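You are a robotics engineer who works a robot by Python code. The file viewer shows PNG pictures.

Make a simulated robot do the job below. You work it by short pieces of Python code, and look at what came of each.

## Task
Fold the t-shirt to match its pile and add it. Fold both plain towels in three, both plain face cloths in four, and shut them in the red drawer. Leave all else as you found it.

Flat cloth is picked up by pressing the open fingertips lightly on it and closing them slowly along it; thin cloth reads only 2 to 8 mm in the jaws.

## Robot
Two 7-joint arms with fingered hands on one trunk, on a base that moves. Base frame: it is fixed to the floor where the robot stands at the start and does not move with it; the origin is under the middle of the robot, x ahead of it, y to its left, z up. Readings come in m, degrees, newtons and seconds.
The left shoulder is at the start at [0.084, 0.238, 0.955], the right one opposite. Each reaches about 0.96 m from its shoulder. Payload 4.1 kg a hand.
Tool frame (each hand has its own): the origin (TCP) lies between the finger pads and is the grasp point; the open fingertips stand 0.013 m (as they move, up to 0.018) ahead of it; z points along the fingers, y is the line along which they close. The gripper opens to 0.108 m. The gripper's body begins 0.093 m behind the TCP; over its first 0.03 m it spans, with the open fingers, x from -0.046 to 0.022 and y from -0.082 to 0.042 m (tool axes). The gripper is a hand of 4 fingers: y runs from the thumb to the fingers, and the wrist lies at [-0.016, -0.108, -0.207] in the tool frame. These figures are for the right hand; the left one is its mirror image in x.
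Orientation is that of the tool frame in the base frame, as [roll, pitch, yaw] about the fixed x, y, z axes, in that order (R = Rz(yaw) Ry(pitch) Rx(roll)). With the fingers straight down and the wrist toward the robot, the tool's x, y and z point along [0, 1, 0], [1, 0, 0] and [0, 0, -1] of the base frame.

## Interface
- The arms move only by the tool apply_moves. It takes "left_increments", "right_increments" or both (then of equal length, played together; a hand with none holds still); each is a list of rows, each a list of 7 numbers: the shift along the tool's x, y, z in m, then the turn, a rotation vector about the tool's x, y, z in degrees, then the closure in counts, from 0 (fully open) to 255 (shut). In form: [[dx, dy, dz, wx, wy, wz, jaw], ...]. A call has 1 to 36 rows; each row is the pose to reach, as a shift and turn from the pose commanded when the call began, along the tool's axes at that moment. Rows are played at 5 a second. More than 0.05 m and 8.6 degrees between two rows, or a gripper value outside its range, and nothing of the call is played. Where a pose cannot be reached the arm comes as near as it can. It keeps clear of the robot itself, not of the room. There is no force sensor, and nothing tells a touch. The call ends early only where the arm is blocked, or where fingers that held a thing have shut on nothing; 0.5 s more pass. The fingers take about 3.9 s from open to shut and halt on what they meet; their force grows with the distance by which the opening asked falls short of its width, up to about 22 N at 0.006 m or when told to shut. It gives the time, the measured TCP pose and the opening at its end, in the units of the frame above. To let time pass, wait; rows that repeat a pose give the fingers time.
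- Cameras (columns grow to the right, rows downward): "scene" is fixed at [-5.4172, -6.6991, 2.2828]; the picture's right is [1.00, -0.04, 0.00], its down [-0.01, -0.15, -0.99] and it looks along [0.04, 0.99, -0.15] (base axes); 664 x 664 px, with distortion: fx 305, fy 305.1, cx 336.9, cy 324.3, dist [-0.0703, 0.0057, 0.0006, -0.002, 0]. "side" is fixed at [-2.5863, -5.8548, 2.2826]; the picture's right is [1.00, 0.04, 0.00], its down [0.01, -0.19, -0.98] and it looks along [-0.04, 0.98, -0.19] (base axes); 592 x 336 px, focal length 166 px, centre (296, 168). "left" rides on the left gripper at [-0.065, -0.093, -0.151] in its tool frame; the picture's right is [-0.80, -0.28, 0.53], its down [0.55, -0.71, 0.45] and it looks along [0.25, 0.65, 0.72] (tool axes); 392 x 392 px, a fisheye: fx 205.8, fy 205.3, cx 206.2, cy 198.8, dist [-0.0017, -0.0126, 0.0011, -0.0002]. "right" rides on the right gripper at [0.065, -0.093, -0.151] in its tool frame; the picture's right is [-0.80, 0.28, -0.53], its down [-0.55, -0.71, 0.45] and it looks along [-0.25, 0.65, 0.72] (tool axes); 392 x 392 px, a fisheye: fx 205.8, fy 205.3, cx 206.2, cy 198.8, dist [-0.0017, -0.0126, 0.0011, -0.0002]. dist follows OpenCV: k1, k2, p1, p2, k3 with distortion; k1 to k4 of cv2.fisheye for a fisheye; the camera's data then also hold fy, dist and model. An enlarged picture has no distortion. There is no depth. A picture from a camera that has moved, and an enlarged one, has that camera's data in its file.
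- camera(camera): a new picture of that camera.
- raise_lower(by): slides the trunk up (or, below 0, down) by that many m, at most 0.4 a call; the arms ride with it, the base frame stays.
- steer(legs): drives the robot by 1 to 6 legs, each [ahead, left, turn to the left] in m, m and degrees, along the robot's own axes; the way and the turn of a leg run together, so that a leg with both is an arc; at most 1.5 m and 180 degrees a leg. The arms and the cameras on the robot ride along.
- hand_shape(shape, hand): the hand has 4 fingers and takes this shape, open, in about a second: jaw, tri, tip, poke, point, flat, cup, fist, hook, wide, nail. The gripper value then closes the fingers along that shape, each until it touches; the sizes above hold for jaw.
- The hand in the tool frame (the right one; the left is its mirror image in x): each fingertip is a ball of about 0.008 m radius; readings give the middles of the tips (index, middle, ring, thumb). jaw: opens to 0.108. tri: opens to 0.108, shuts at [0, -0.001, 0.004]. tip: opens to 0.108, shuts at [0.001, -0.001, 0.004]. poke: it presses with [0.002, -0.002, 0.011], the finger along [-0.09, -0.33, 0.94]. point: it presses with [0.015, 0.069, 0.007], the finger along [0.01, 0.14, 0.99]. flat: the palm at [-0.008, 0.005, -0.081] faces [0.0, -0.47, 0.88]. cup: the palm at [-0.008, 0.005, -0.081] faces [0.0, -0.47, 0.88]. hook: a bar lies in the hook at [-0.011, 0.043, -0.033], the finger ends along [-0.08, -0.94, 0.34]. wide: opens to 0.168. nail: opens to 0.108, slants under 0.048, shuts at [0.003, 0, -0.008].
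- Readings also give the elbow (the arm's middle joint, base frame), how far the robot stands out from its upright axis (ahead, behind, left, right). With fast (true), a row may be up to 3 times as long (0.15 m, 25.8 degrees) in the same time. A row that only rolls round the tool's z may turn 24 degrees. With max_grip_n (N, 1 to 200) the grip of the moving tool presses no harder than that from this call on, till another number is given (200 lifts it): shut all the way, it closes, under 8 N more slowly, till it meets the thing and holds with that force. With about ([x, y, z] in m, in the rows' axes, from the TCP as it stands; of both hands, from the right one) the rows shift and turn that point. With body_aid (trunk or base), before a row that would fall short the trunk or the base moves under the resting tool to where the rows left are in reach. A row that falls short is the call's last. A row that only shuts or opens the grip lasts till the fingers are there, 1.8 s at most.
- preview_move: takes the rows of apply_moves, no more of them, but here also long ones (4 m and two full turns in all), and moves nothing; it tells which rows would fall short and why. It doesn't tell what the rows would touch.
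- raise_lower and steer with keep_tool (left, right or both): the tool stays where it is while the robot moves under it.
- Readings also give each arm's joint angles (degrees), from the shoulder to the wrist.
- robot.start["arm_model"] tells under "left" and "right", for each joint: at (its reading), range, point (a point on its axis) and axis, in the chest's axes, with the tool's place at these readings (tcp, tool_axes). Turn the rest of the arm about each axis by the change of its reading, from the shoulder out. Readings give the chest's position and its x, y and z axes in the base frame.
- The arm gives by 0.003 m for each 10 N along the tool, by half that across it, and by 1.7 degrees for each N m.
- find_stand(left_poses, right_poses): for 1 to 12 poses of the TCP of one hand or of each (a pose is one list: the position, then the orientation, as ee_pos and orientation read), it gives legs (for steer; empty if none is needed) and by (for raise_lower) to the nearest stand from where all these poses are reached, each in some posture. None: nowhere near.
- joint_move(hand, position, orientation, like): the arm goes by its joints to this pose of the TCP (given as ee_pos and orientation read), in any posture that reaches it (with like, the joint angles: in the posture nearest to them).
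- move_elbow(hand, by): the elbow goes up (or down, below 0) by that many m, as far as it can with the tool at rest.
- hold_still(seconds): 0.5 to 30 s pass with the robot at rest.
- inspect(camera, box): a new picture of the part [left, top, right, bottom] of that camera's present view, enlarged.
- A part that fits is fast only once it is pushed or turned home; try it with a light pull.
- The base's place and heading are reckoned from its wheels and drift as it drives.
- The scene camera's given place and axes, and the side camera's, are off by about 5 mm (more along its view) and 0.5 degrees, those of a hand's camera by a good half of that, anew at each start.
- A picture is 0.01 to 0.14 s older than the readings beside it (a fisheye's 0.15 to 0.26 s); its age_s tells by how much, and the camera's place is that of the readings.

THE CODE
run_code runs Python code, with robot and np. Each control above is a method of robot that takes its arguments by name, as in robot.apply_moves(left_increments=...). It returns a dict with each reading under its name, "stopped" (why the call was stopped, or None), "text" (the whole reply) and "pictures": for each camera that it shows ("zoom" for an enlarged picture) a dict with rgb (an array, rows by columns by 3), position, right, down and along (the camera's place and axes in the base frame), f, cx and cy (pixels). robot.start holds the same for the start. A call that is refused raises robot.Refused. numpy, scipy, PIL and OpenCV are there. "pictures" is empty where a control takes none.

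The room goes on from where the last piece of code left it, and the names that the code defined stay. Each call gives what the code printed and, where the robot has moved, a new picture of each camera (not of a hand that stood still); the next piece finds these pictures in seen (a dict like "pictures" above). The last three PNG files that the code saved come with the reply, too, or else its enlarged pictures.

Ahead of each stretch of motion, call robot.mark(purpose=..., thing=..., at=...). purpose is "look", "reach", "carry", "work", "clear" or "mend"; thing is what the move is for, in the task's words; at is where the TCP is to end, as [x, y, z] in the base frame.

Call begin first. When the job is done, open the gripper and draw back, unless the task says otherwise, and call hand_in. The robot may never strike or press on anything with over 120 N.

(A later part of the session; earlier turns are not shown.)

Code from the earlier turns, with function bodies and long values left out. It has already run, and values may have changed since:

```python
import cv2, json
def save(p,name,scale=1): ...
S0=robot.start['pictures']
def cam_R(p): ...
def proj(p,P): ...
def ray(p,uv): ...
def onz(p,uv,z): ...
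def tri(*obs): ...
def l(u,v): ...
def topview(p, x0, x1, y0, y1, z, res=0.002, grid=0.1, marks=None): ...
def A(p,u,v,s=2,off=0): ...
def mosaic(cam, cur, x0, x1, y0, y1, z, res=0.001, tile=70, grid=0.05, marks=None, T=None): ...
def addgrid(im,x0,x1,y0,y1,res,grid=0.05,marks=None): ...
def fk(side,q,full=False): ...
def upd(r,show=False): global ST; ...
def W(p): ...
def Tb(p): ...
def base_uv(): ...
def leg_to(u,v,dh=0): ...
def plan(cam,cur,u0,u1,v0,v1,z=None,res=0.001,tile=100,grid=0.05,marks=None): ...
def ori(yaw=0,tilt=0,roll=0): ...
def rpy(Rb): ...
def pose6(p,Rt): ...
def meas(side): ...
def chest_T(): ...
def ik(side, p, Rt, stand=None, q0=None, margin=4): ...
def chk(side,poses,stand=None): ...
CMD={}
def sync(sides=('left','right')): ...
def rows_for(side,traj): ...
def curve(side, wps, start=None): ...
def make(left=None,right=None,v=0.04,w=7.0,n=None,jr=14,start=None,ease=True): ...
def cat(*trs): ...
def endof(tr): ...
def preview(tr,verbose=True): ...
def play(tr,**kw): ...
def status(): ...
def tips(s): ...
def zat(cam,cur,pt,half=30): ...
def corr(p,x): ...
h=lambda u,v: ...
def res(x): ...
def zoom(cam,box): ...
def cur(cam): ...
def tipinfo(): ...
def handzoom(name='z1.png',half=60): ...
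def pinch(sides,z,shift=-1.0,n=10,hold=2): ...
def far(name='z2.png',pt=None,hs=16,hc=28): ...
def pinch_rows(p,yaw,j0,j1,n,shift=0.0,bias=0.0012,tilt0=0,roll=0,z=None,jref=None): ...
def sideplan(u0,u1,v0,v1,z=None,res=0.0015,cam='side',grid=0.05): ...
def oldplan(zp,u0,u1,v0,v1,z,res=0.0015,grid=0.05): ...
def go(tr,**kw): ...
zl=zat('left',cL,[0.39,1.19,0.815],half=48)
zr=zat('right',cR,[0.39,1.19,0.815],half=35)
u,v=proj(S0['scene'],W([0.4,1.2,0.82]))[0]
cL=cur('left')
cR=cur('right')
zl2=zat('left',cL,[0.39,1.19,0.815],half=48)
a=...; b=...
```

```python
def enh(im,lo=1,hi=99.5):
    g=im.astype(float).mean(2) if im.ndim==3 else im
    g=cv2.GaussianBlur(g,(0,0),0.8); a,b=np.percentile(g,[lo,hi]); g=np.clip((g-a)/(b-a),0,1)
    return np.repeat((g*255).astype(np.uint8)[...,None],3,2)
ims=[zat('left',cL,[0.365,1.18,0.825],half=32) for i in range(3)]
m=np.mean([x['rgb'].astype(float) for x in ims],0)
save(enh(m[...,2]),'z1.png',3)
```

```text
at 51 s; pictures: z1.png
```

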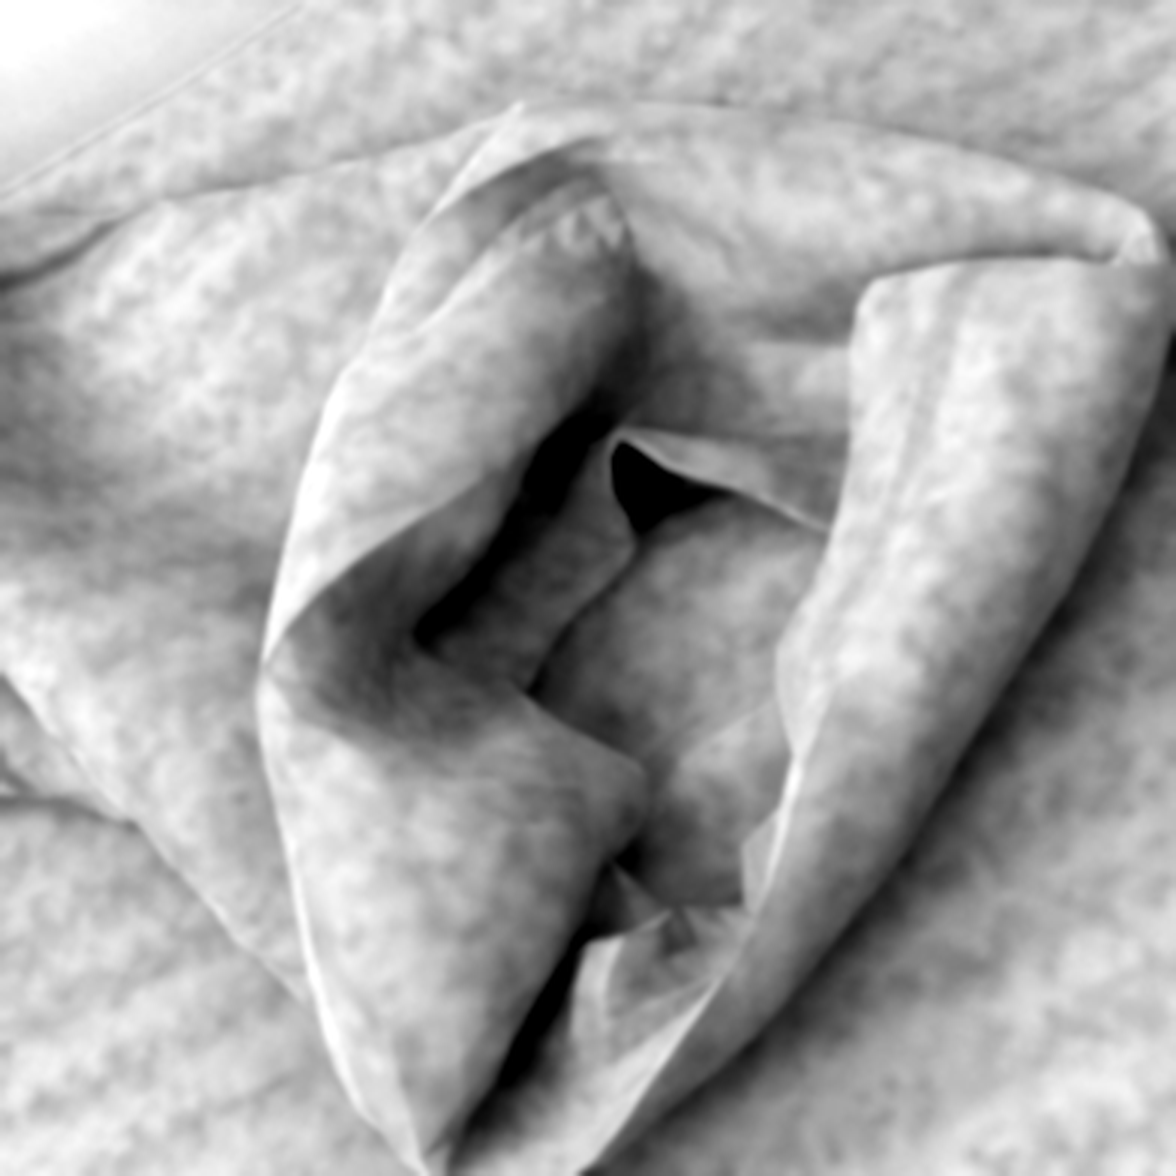

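```python
robot.mark(purpose='mend',thing='t-shirt',at=[float(x) for x in W([0.345,1.208,0.832])])
Lw=[([0.28,1.215,0.94],ori(-35,0),150),([0.343,1.208,0.885],ori(-75,0),150),([0.345,1.208,0.832],ori(-80,0),150)]
chk('left',[w[:2] for w in Lw])
r=go(make(left=Lw,v=0.035))
if r:
    c=cur('left'); save(zat('left',c,meas('left')[0],half=70),'z1.png',2)
```

```text
left [0.28  1.215 0.94 ] err 0.000 0.0 [ 27.  57. -42. 122.  43. -61.  28.] elbow [ 0.24  0.53 -0.18]
   left [0.343 1.208 0.885] err 0.000 0.0 [ 43.  52. -51.  94.  87. -55. -37.] elbow [ 0.32  0.49 -0.15]
   left [0.345 1.208 0.832] err 0.000 0.0 [ 42.  47. -52.  85.  90. -55. -49.] elbow [ 0.33  0.47 -0.17]
left t=55 [0.3446 1.2076 0.8327] err [-0.0004 -0.0004  0.0007] 0.4deg gap 0.0447 q [ 40.  47. -49.  86.  88. -58. -48.] elb [0.04 1.47 1.12]
right t=55 [0.2824 0.7056 0.9727] err [-0.0006  0.0005  0.0007] 0.1deg gap 0.0429 q [ 30.  54. -38. 122.  37. -82.  55.] elb [-0.06  0.47  1.12]
at 55 s; pictures: scene, left, side, z1.png
```

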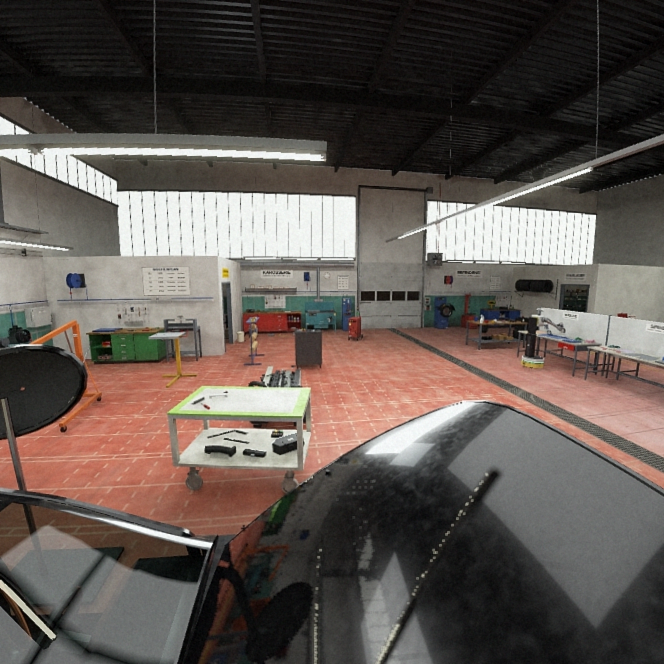

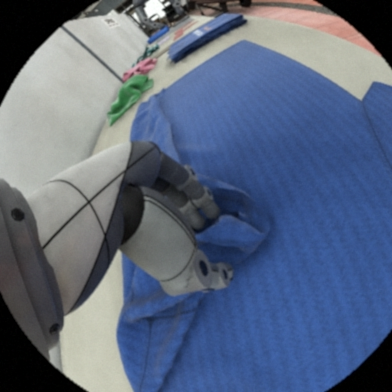

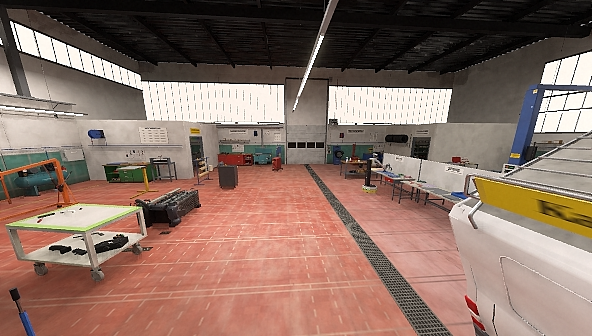

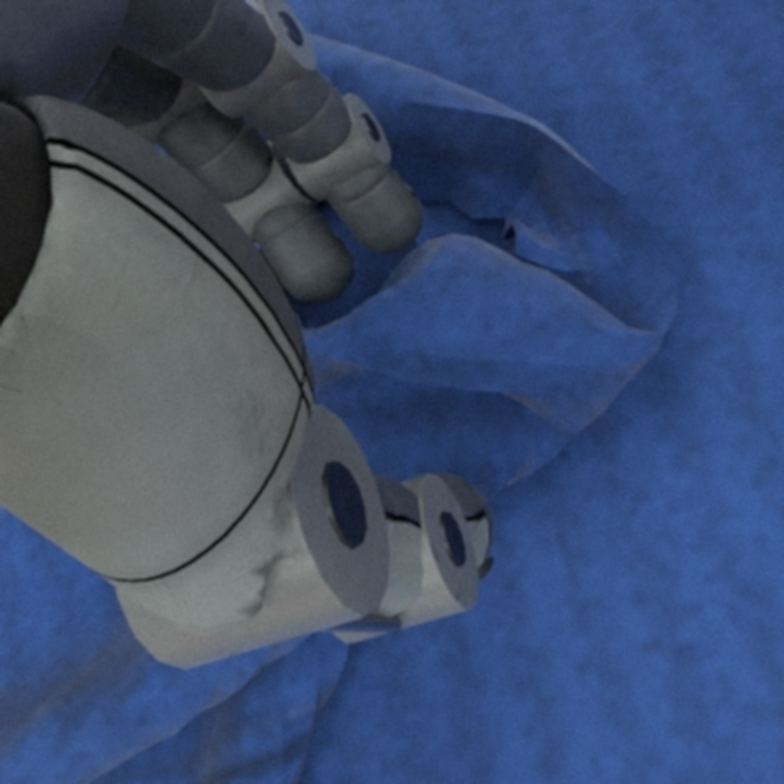

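```python
p,R_=CMD['left']; p=p+[0,0,-0.004]
t1={'left':[(p,R_,j) for j in np.r_[np.linspace(162,255,8),255]]}
t2=make(left=[([0.33,1.225,0.86],ori(-75)),([0.288,1.26,0.855],ori(-65))],start=endof(t1),v=0.025)
r=go(cat(t1,t2))
c=cur('left'); c2=cur('right')
save(np.hstack([plan('left',c,0.15,0.6,1.0,1.45,z=0.81,res=0.0006),cv2.resize(c['rgb'],(750,750),interpolation=cv2.INTER_CUBIC)[:750]]),'z1.png')
far(pt=[0.35,1.15,0.85]);
```

```text
left t=59 [0.2877 1.2602 0.8557] err [-0.0003  0.0002  0.0007] 0.4deg gap 0.0039 q [ 30.  60. -46. 106.  77. -48. -25.] elb [-0.04  1.54  1.14]
right t=59 [0.2826 0.7058 0.9727] err [-0.0004  0.0006  0.0007] 0.0deg gap 0.0429 q [ 30.  54. -38. 122.  37. -82.  55.] elb [-0.06  0.47  1.12]
at 59 s; pictures: scene, left, side, z1.png, z2.png
```

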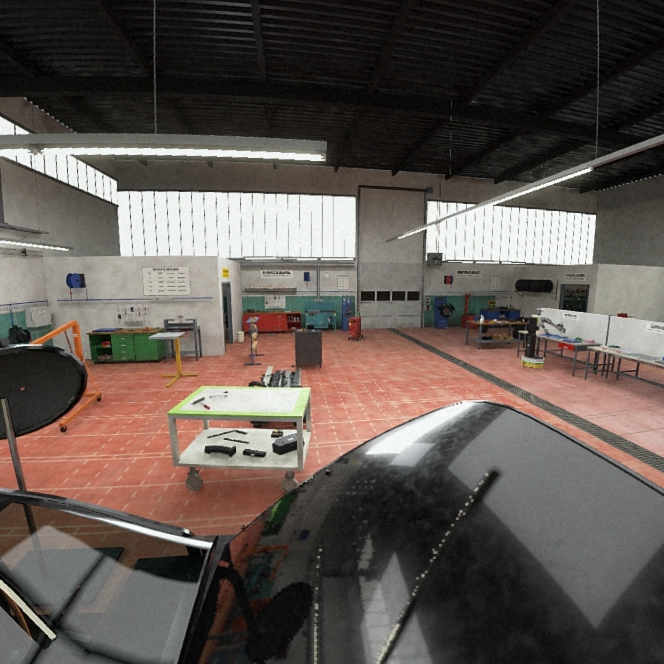

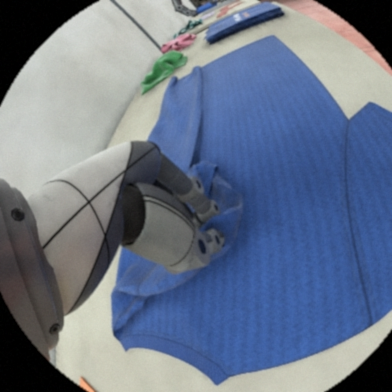

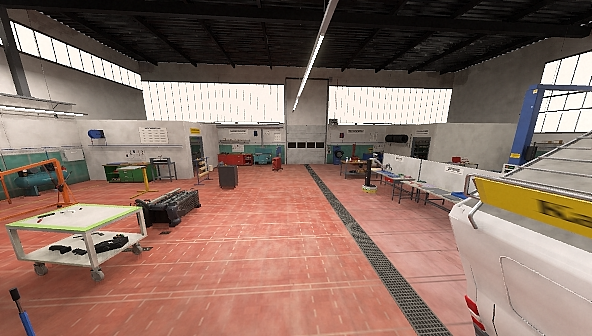

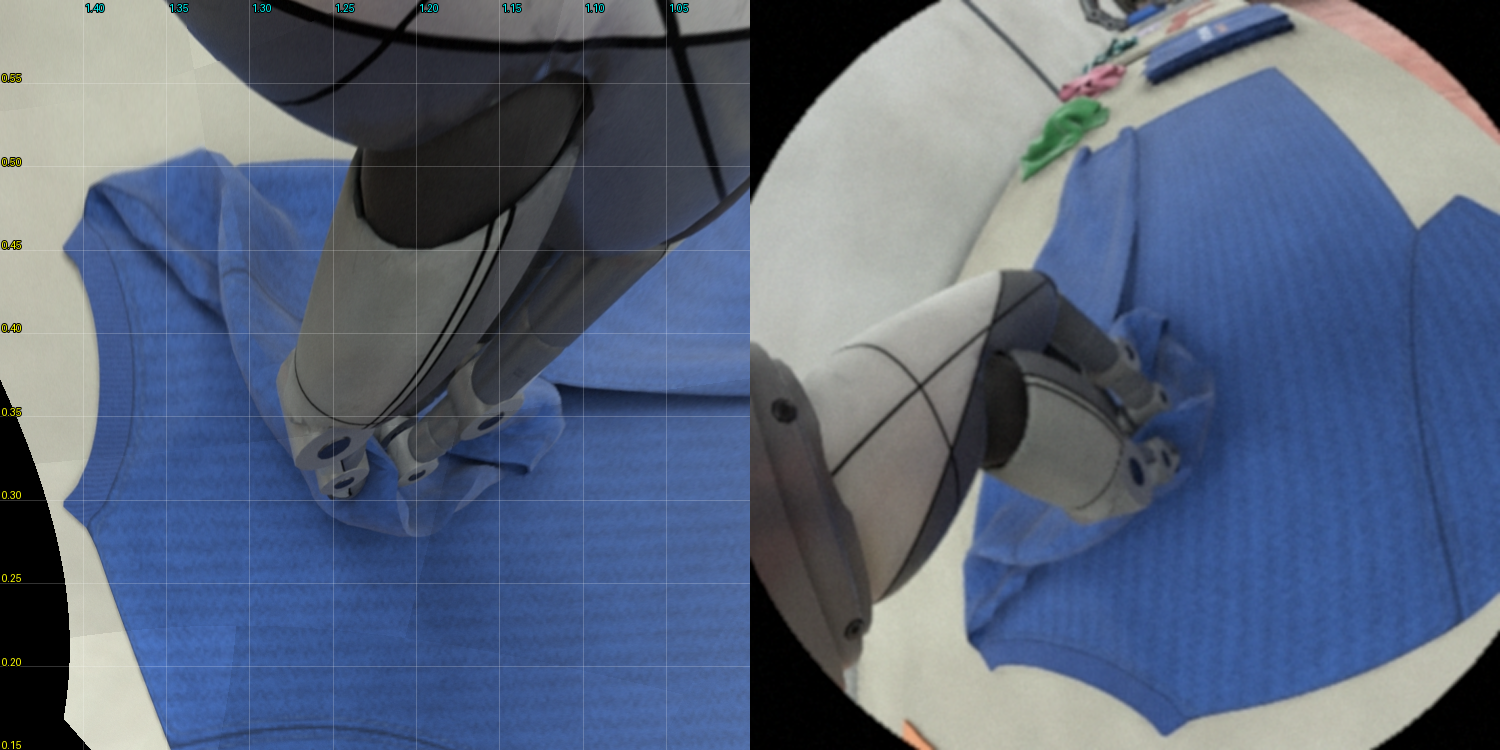

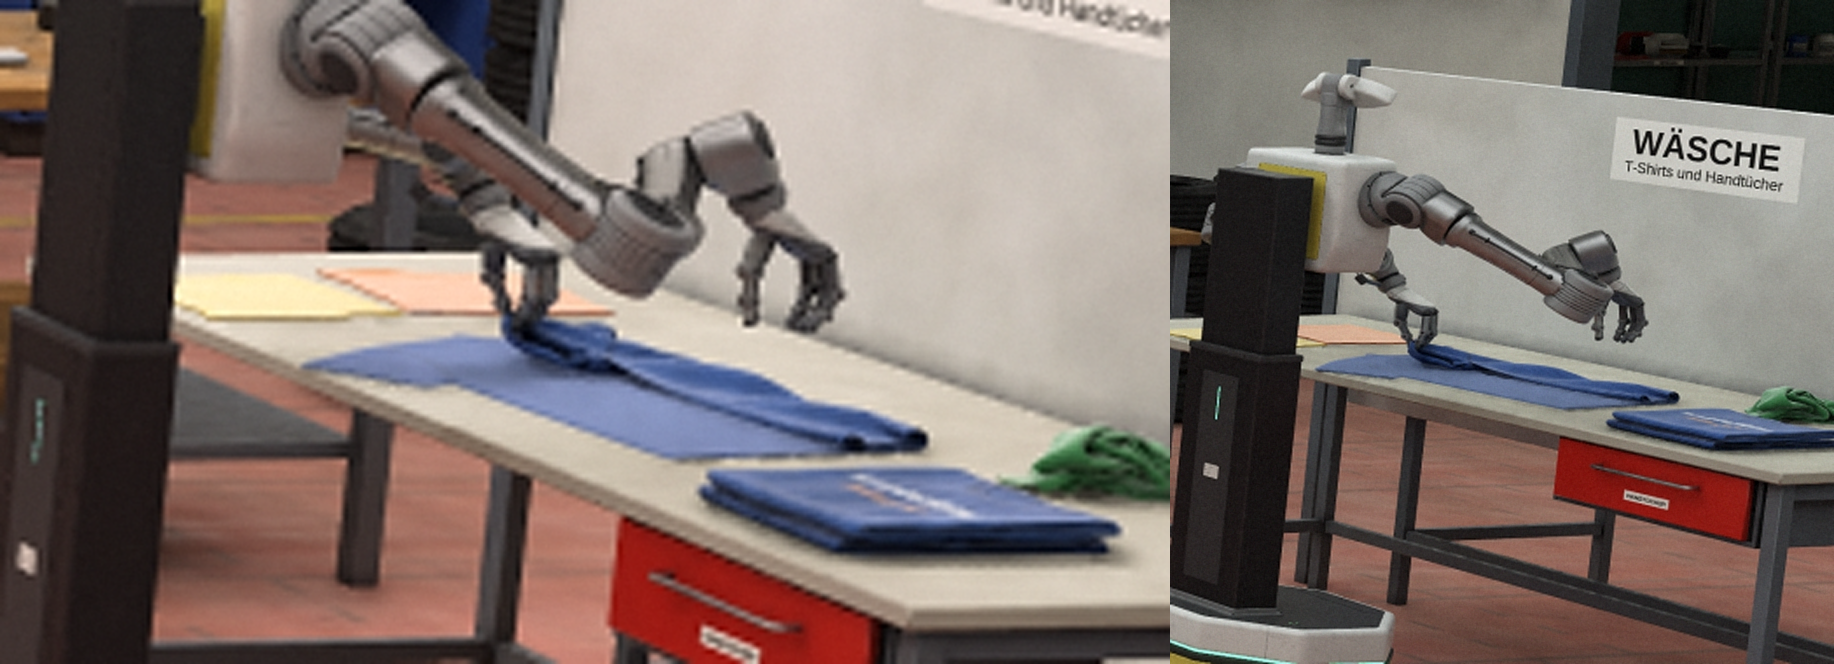

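```python
robot.mark(purpose='clear',thing='t-shirt',at=[float(x) for x in W([0.15,1.27,0.98])])
t1=make(left=[([0.283,1.25,0.826],ori(-70)),([0.283,1.25,0.826],ori(-75),60)],v=0.02,jr=14)
t2=make(left=[([0.275,1.255,0.89],ori(-65)),([0.16,1.30,1.0],ori(-15,-15),150)],start=endof(t1),v=0.04)
r=go(cat(t1,t2))
if r:
    cL=cur('left'); cR=cur('right')
    save(np.hstack([plan('left',cL,-0.08,0.62,0.9,1.5,z=0.805,res=0.0008),plan('right',cR,-0.08,0.62,0.6,1.25,z=0.805,res=0.0008)]),'z1.png')
    far(pt=[0.35,1.05,0.85]);
```

```text
left t=66 [0.1596 1.3001 1.0001] err [-0.0004  0.0001  0.0001] 0.5deg gap 0.0421 q [ 22.  77. -36. 143.  53. -77.  55.] elb [-0.1   1.6   1.22]
right t=66 [0.2826 0.706  0.9727] err [-0.0004  0.0008  0.0007] 0.1deg gap 0.0429 q [ 30.  54. -38. 122.  37. -82.  55.] elb [-0.06  0.47  1.12]
at 66 s; pictures: scene, left, side, z1.png, z2.png
```

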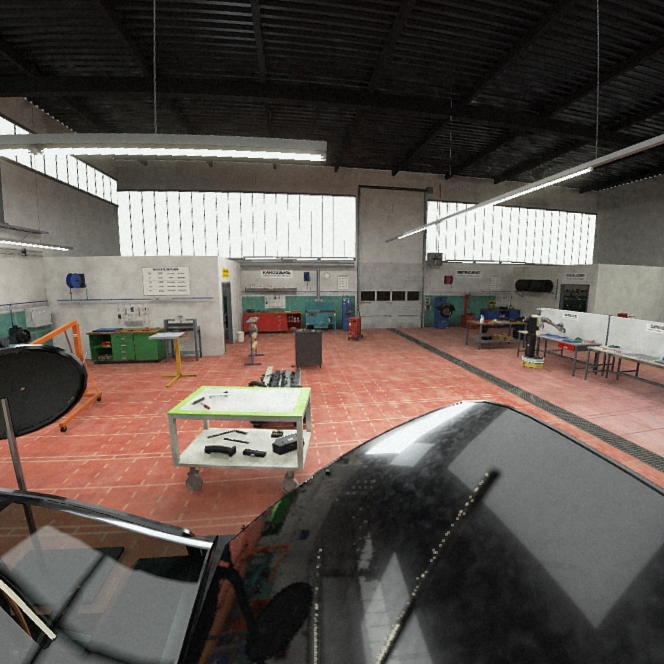

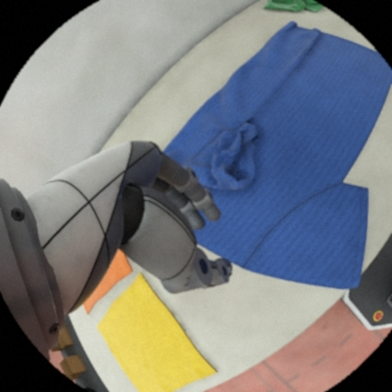

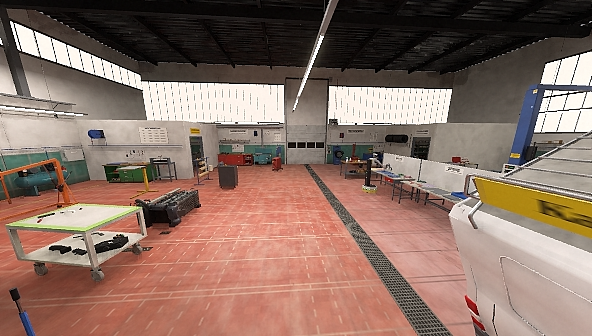

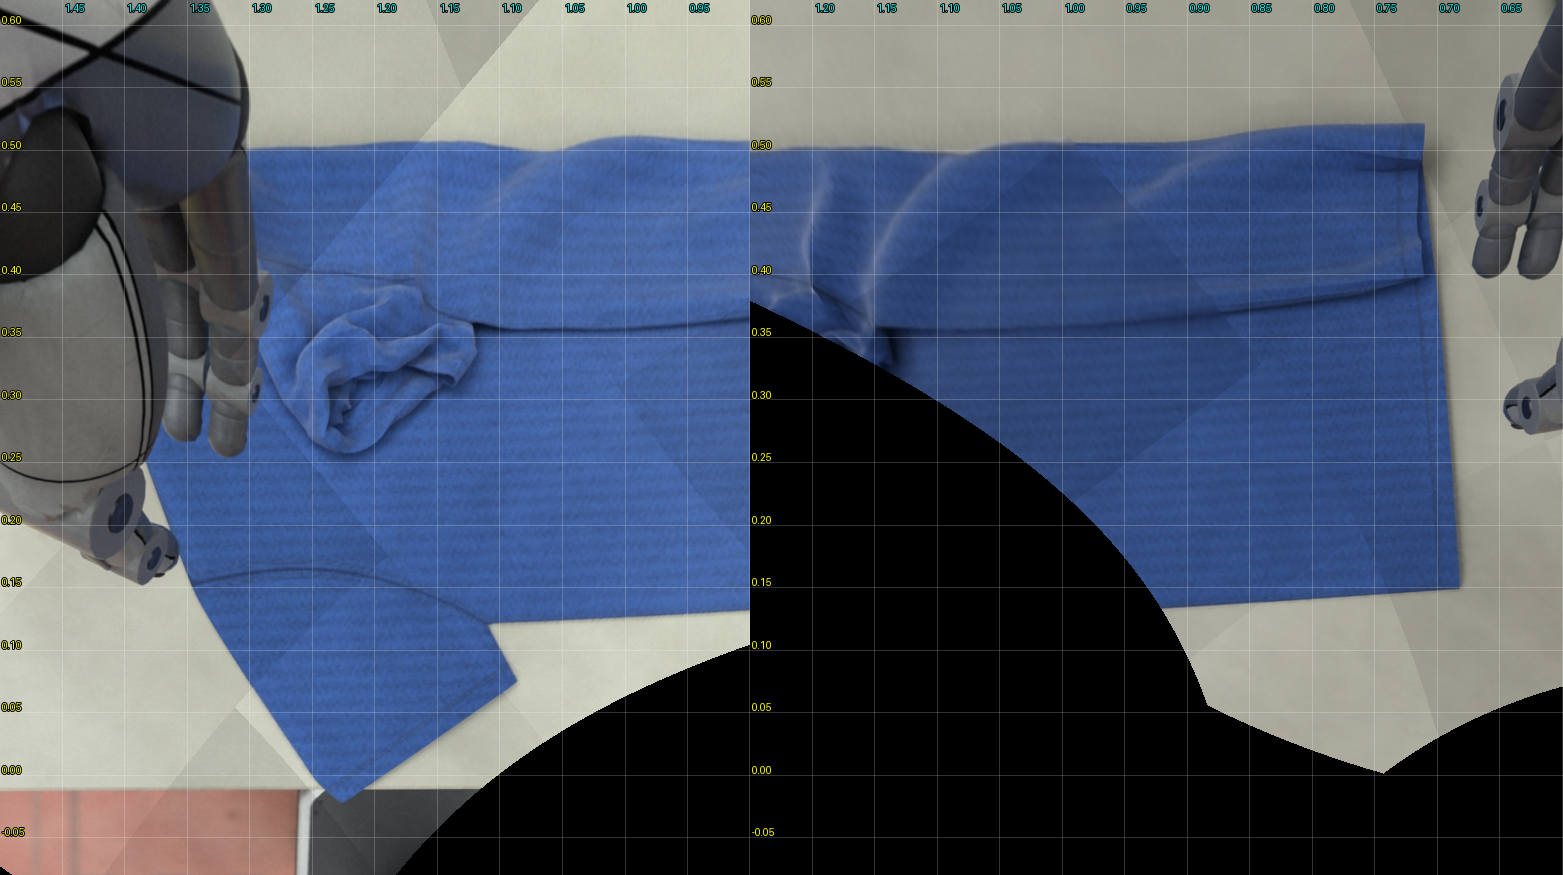

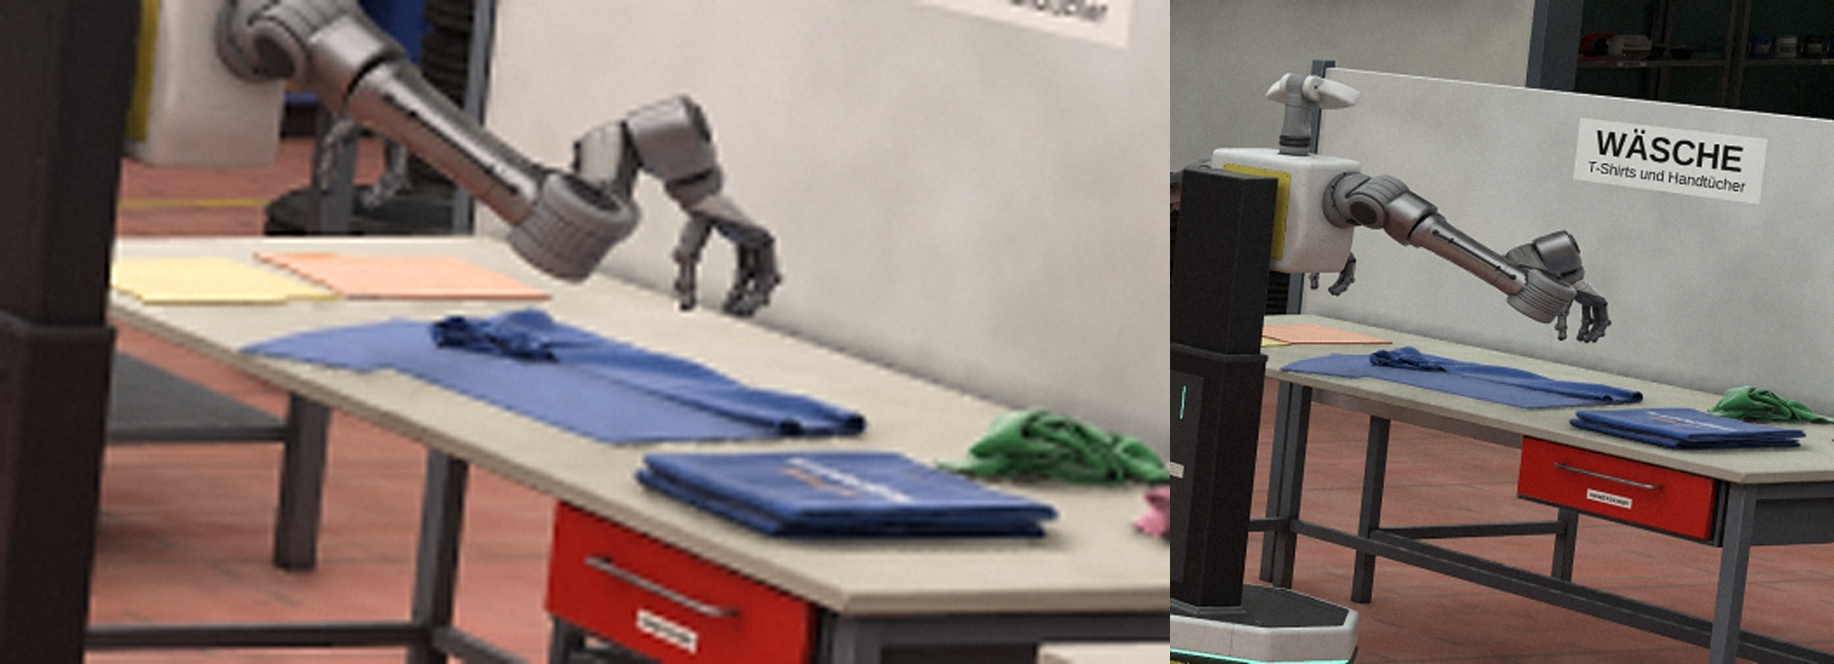

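```python
z3=zat('left',cL,[0.32,1.2,0.82],half=42); z4=zat('right',cR,[0.33,1.17,0.82],half=30)
save(np.hstack([enh(z3['rgb'][...,2]),enh(z4['rgb'][...,2])]),'z1.png',2)
u,v=proj(S0['scene'],W([0.4,1.2,0.82]))[0]; b=zoom('scene',[u-20,v-20,u+20,v+20]); save(b['rgb'][230:430,130:530],'z2.png',3)
```

```text
at 66 s; pictures: z1.png, z2.png
```

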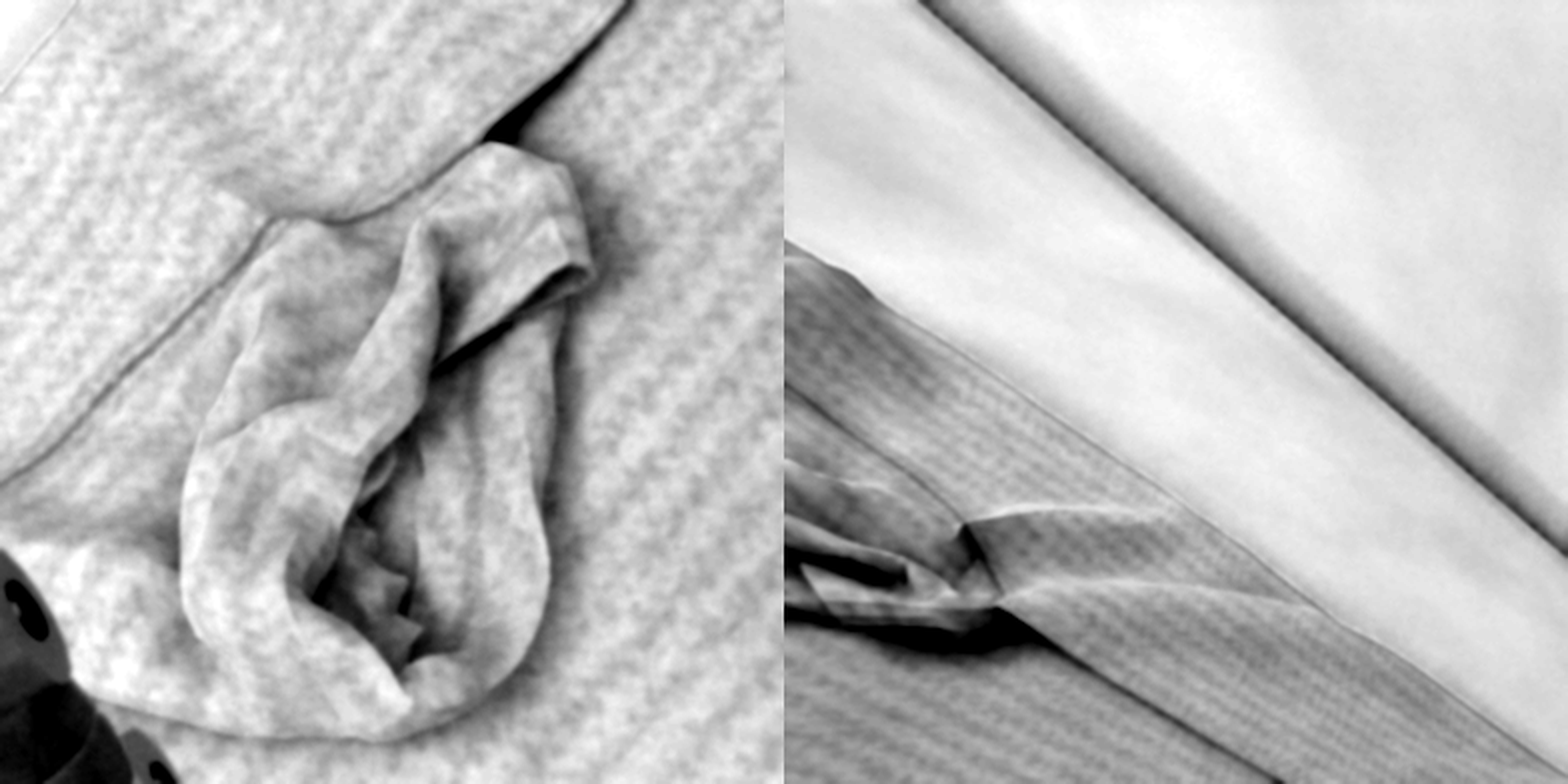

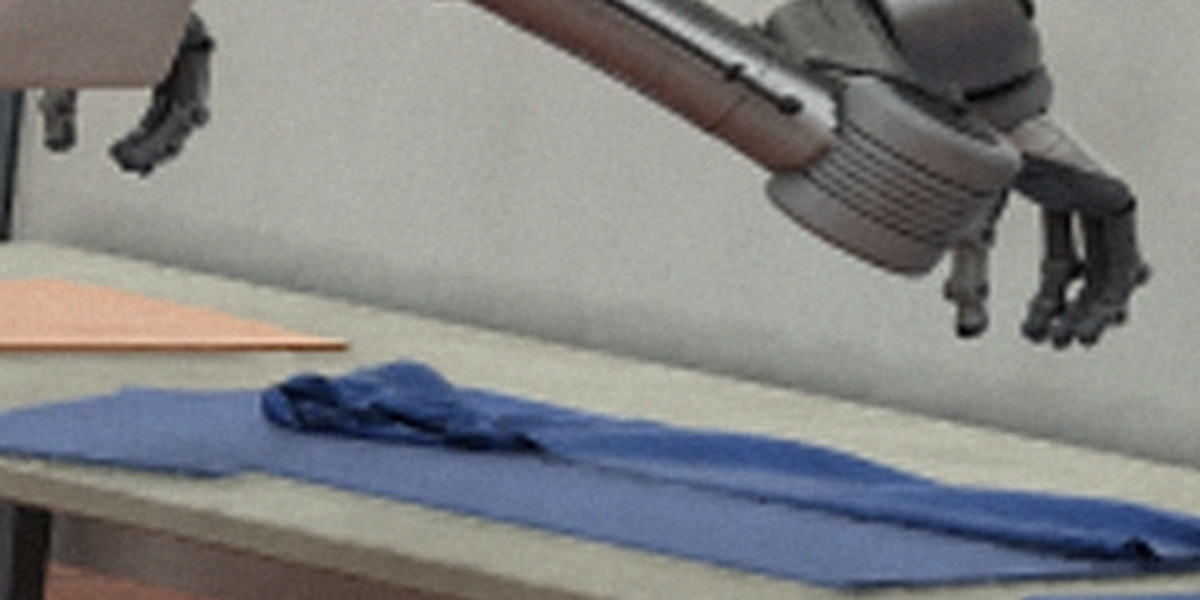

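```python
robot.mark(purpose='work',thing='t-shirt',at=[float(x) for x in W([0.18,1.21,0.825])])
# fingers lie 0.03 ahead of the TCP at this opening
t1=make(left=[([0.30,1.24,0.90],ori(0,-18),150),([0.352,1.222,0.85],ori(0,-18)),([0.345,1.222,0.829],ori(0,-18))],
        right=[([0.22,0.71,0.93],ori(0,0),160),([0.18,0.71,0.89],),([0.17,0.71,0.88],)],v=0.04)
t2=make(left=[([0.19,1.205,0.828],),([0.12,1.215,0.875],ori(0,-10)),([0.03,1.235,0.90],ori(-10,0),160)],right=[(None,),(None,),(None,)],start=endof(t1),v=0.022)
r=go(cat(t1,t2))
if r:
    cL=cur('left'); cR=cur('right')
    save(np.hstack([plan('left',cL,-0.08,0.62,0.9,1.5,z=0.805,res=0.0008),plan('right',cR,-0.08,0.62,0.6,1.25,z=0.805,res=0.0008)]),'z1.png')
    far(pt=[0.35,1.05,0.85]);
```

```text
NOT PLAYED 28 left hand would fall short: row 25, 26, 27, 28 (row 25: joint 4 at its end (1 is at the shoulder); short by 0.015 m and 2.0 degrees; the last pose is in reach with the trunk moved by 0.05 m; with body_aid the robot looks for a place from which the rows are in reach)
left
at 66 s; pictures: scene, side
```

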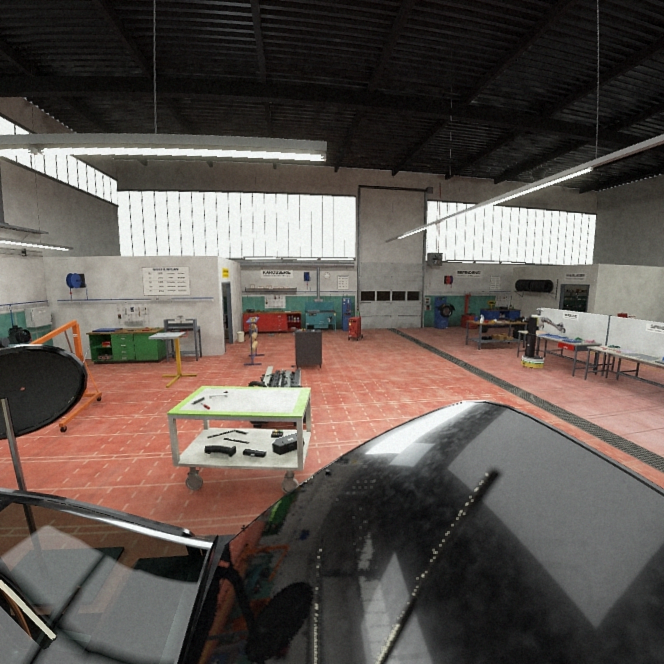

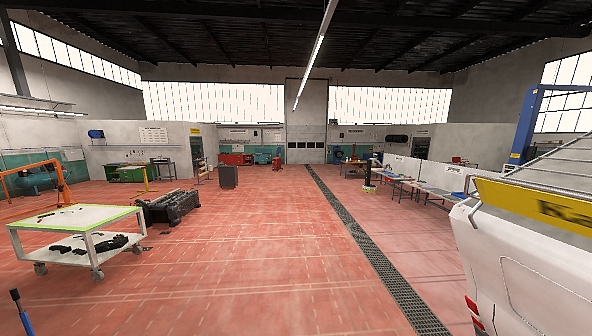

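```python
t1=make(left=[([0.30,1.24,0.90],ori(0,-18),150),([0.352,1.222,0.85],ori(0,-18)),([0.345,1.222,0.829],ori(0,-18))],
        right=[([0.22,0.71,0.93],ori(0,0),170),([0.18,0.71,0.89],),([0.17,0.71,0.87],)],v=0.04)
t2=make(left=[([0.19,1.205,0.828],),([0.12,1.225,0.862],ori(-25,-10)),([0.022,1.24,0.865],ori(-55,0),160)],right=[(None,),(None,),(None,)],start=endof(t1),v=0.022)
r=go(cat(t1,t2))
if r:
    cL=cur('left'); cR=cur('right')
    save(np.hstack([plan('left',cL,-0.08,0.62,0.9,1.5,z=0.805,res=0.0008),plan('right',cR,-0.08,0.62,0.6,1.25,z=0.805,res=0.0008)]),'z1.png')
    far(pt=[0.35,1.05,0.85]);
```

```text
left t=72 [0.0214 1.2409 0.8645] err [-0.0006  0.0009 -0.0005] 0.2deg gap 0.0395 q [  2.  78. -62. 142.  12. -34.  31.] elb [-0.19  1.61  1.2 ]
right t=72 [0.1694 0.7104 0.8697] err [-0.0006  0.0004 -0.0003] 0.3deg gap 0.0356 q [  6.  54. -42. 130.  10. -71.  60.] elb [-0.19  0.47  1.06]
at 72 s; pictures: scene, right, left, side, z1.png, z2.png
```

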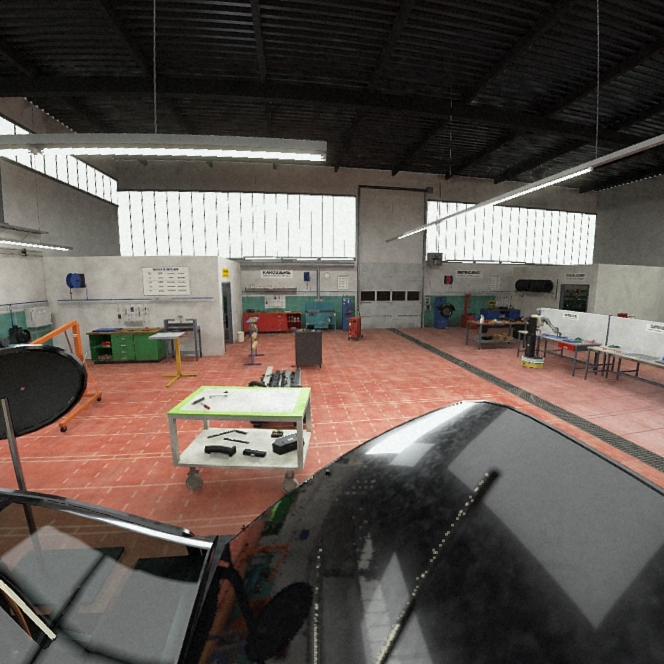

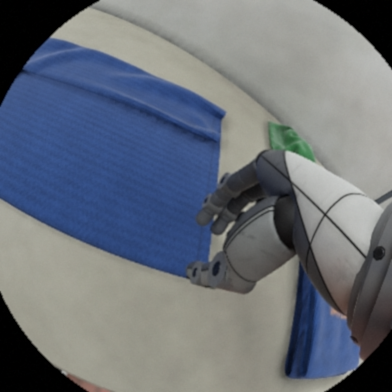

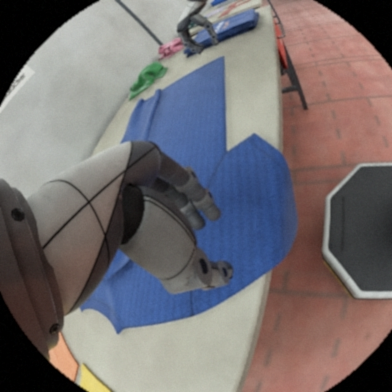

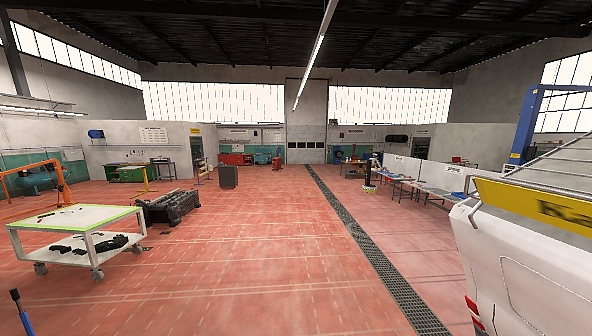

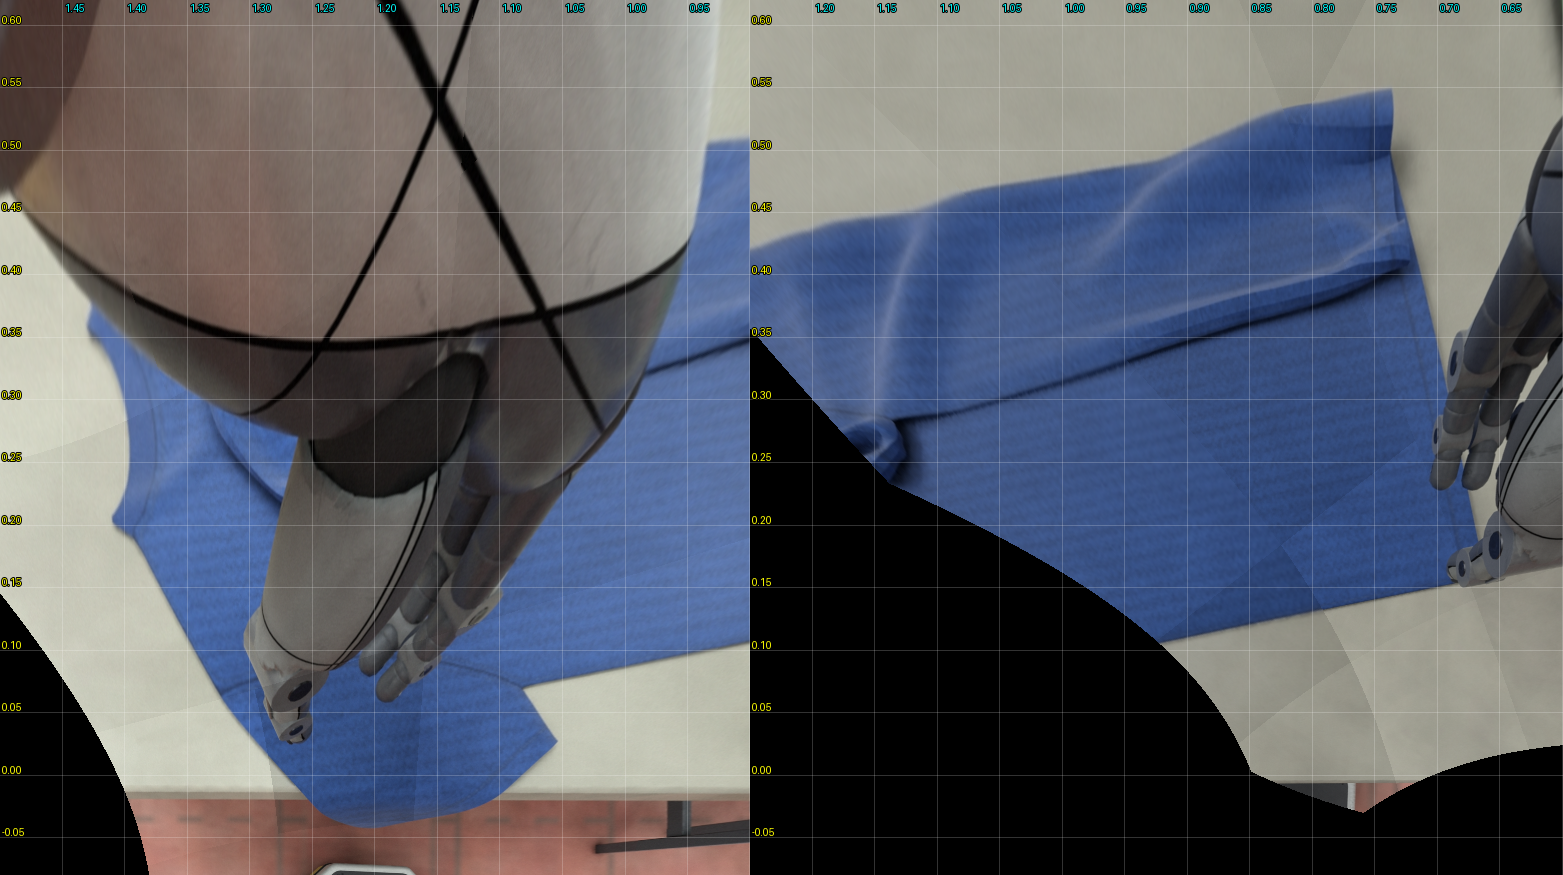

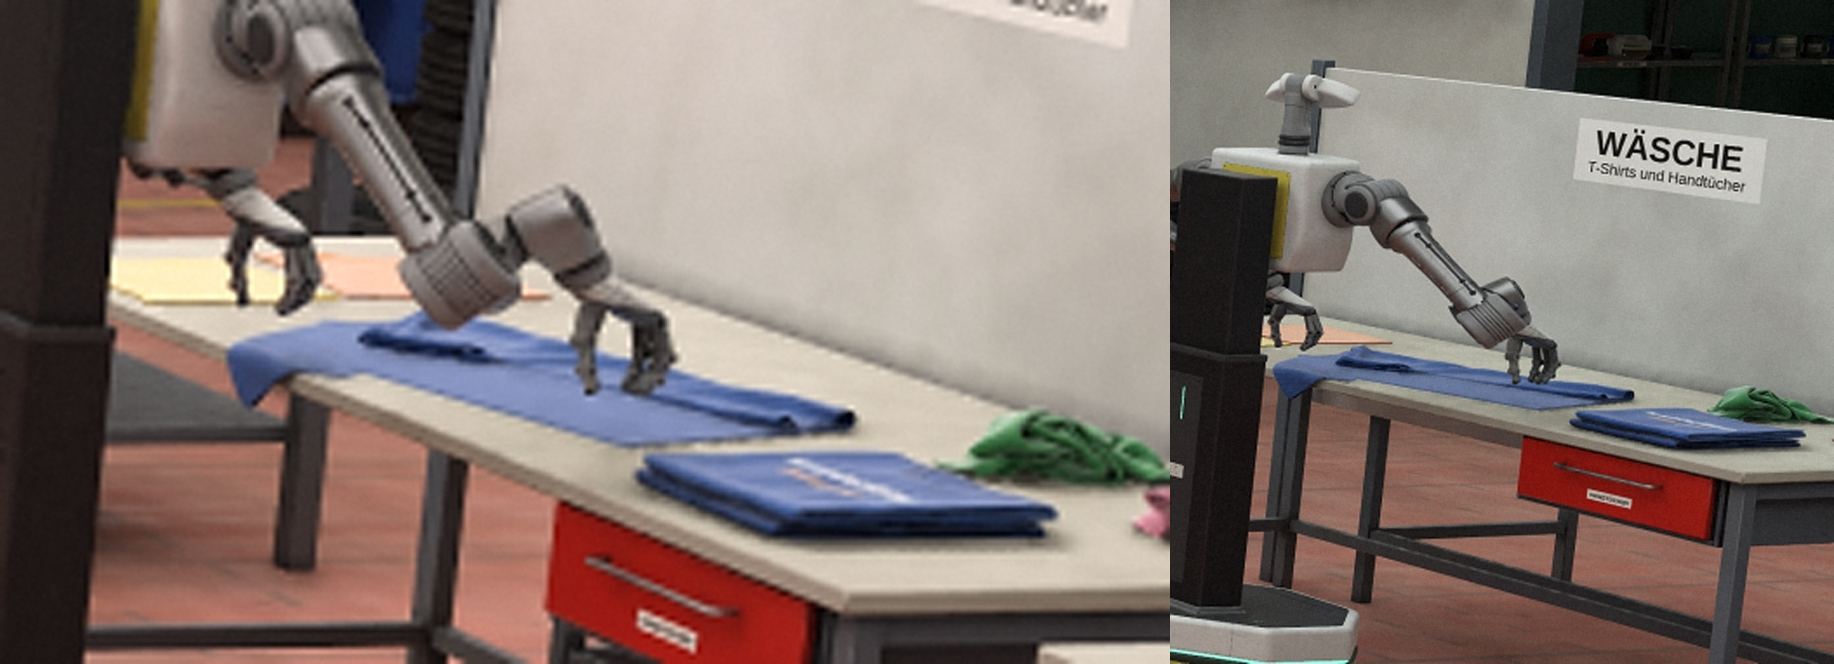

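```python
robot.mark(purpose='mend',thing='t-shirt',at=[float(x) for x in W([0.10,1.235,0.813])])
t1=make(left=[([0.02,1.225,0.83],ori(-55,0),170),([0.02,1.225,0.8125],)],v=0.02)
t2=make(left=[([0.10,1.235,0.8125],)],start=endof(t1),v=0.016)
t3=make(left=[([0.098,1.237,0.84],),([0.06,1.245,0.86],),([0.03,1.245,0.862],ori(-50,0))],start=endof(t2),v=0.025)
r=go(cat(t1,t2,t3))
if r:
    cL=cur('left'); cR=cur('right')
    save(np.hstack([plan('left',cL,-0.08,0.42,1.0,1.5,z=0.803,res=0.0006),plan('right',cR,0.05,0.55,0.6,1.15,z=0.803,res=0.0006)]),'z1.png')
    far(pt=[0.25,1.05,0.85]);
```

```text
left t=76 [0.0303 1.2448 0.8619] err [ 0.0003 -0.0002 -0.0001] 0.4deg gap 0.0346 q [ -1.  76. -58. 141.   9. -37.  36.] elb [-0.2   1.61  1.18]
right t=76 [0.1696 0.71   0.87  ] err [-0.0004 -0.      0.    ] 0.3deg gap 0.0356 q [  6.  54. -42. 130.  10. -71.  60.] elb [-0.19  0.47  1.06]
at 76 s; pictures: scene, left, side, z1.png, z2.png
```

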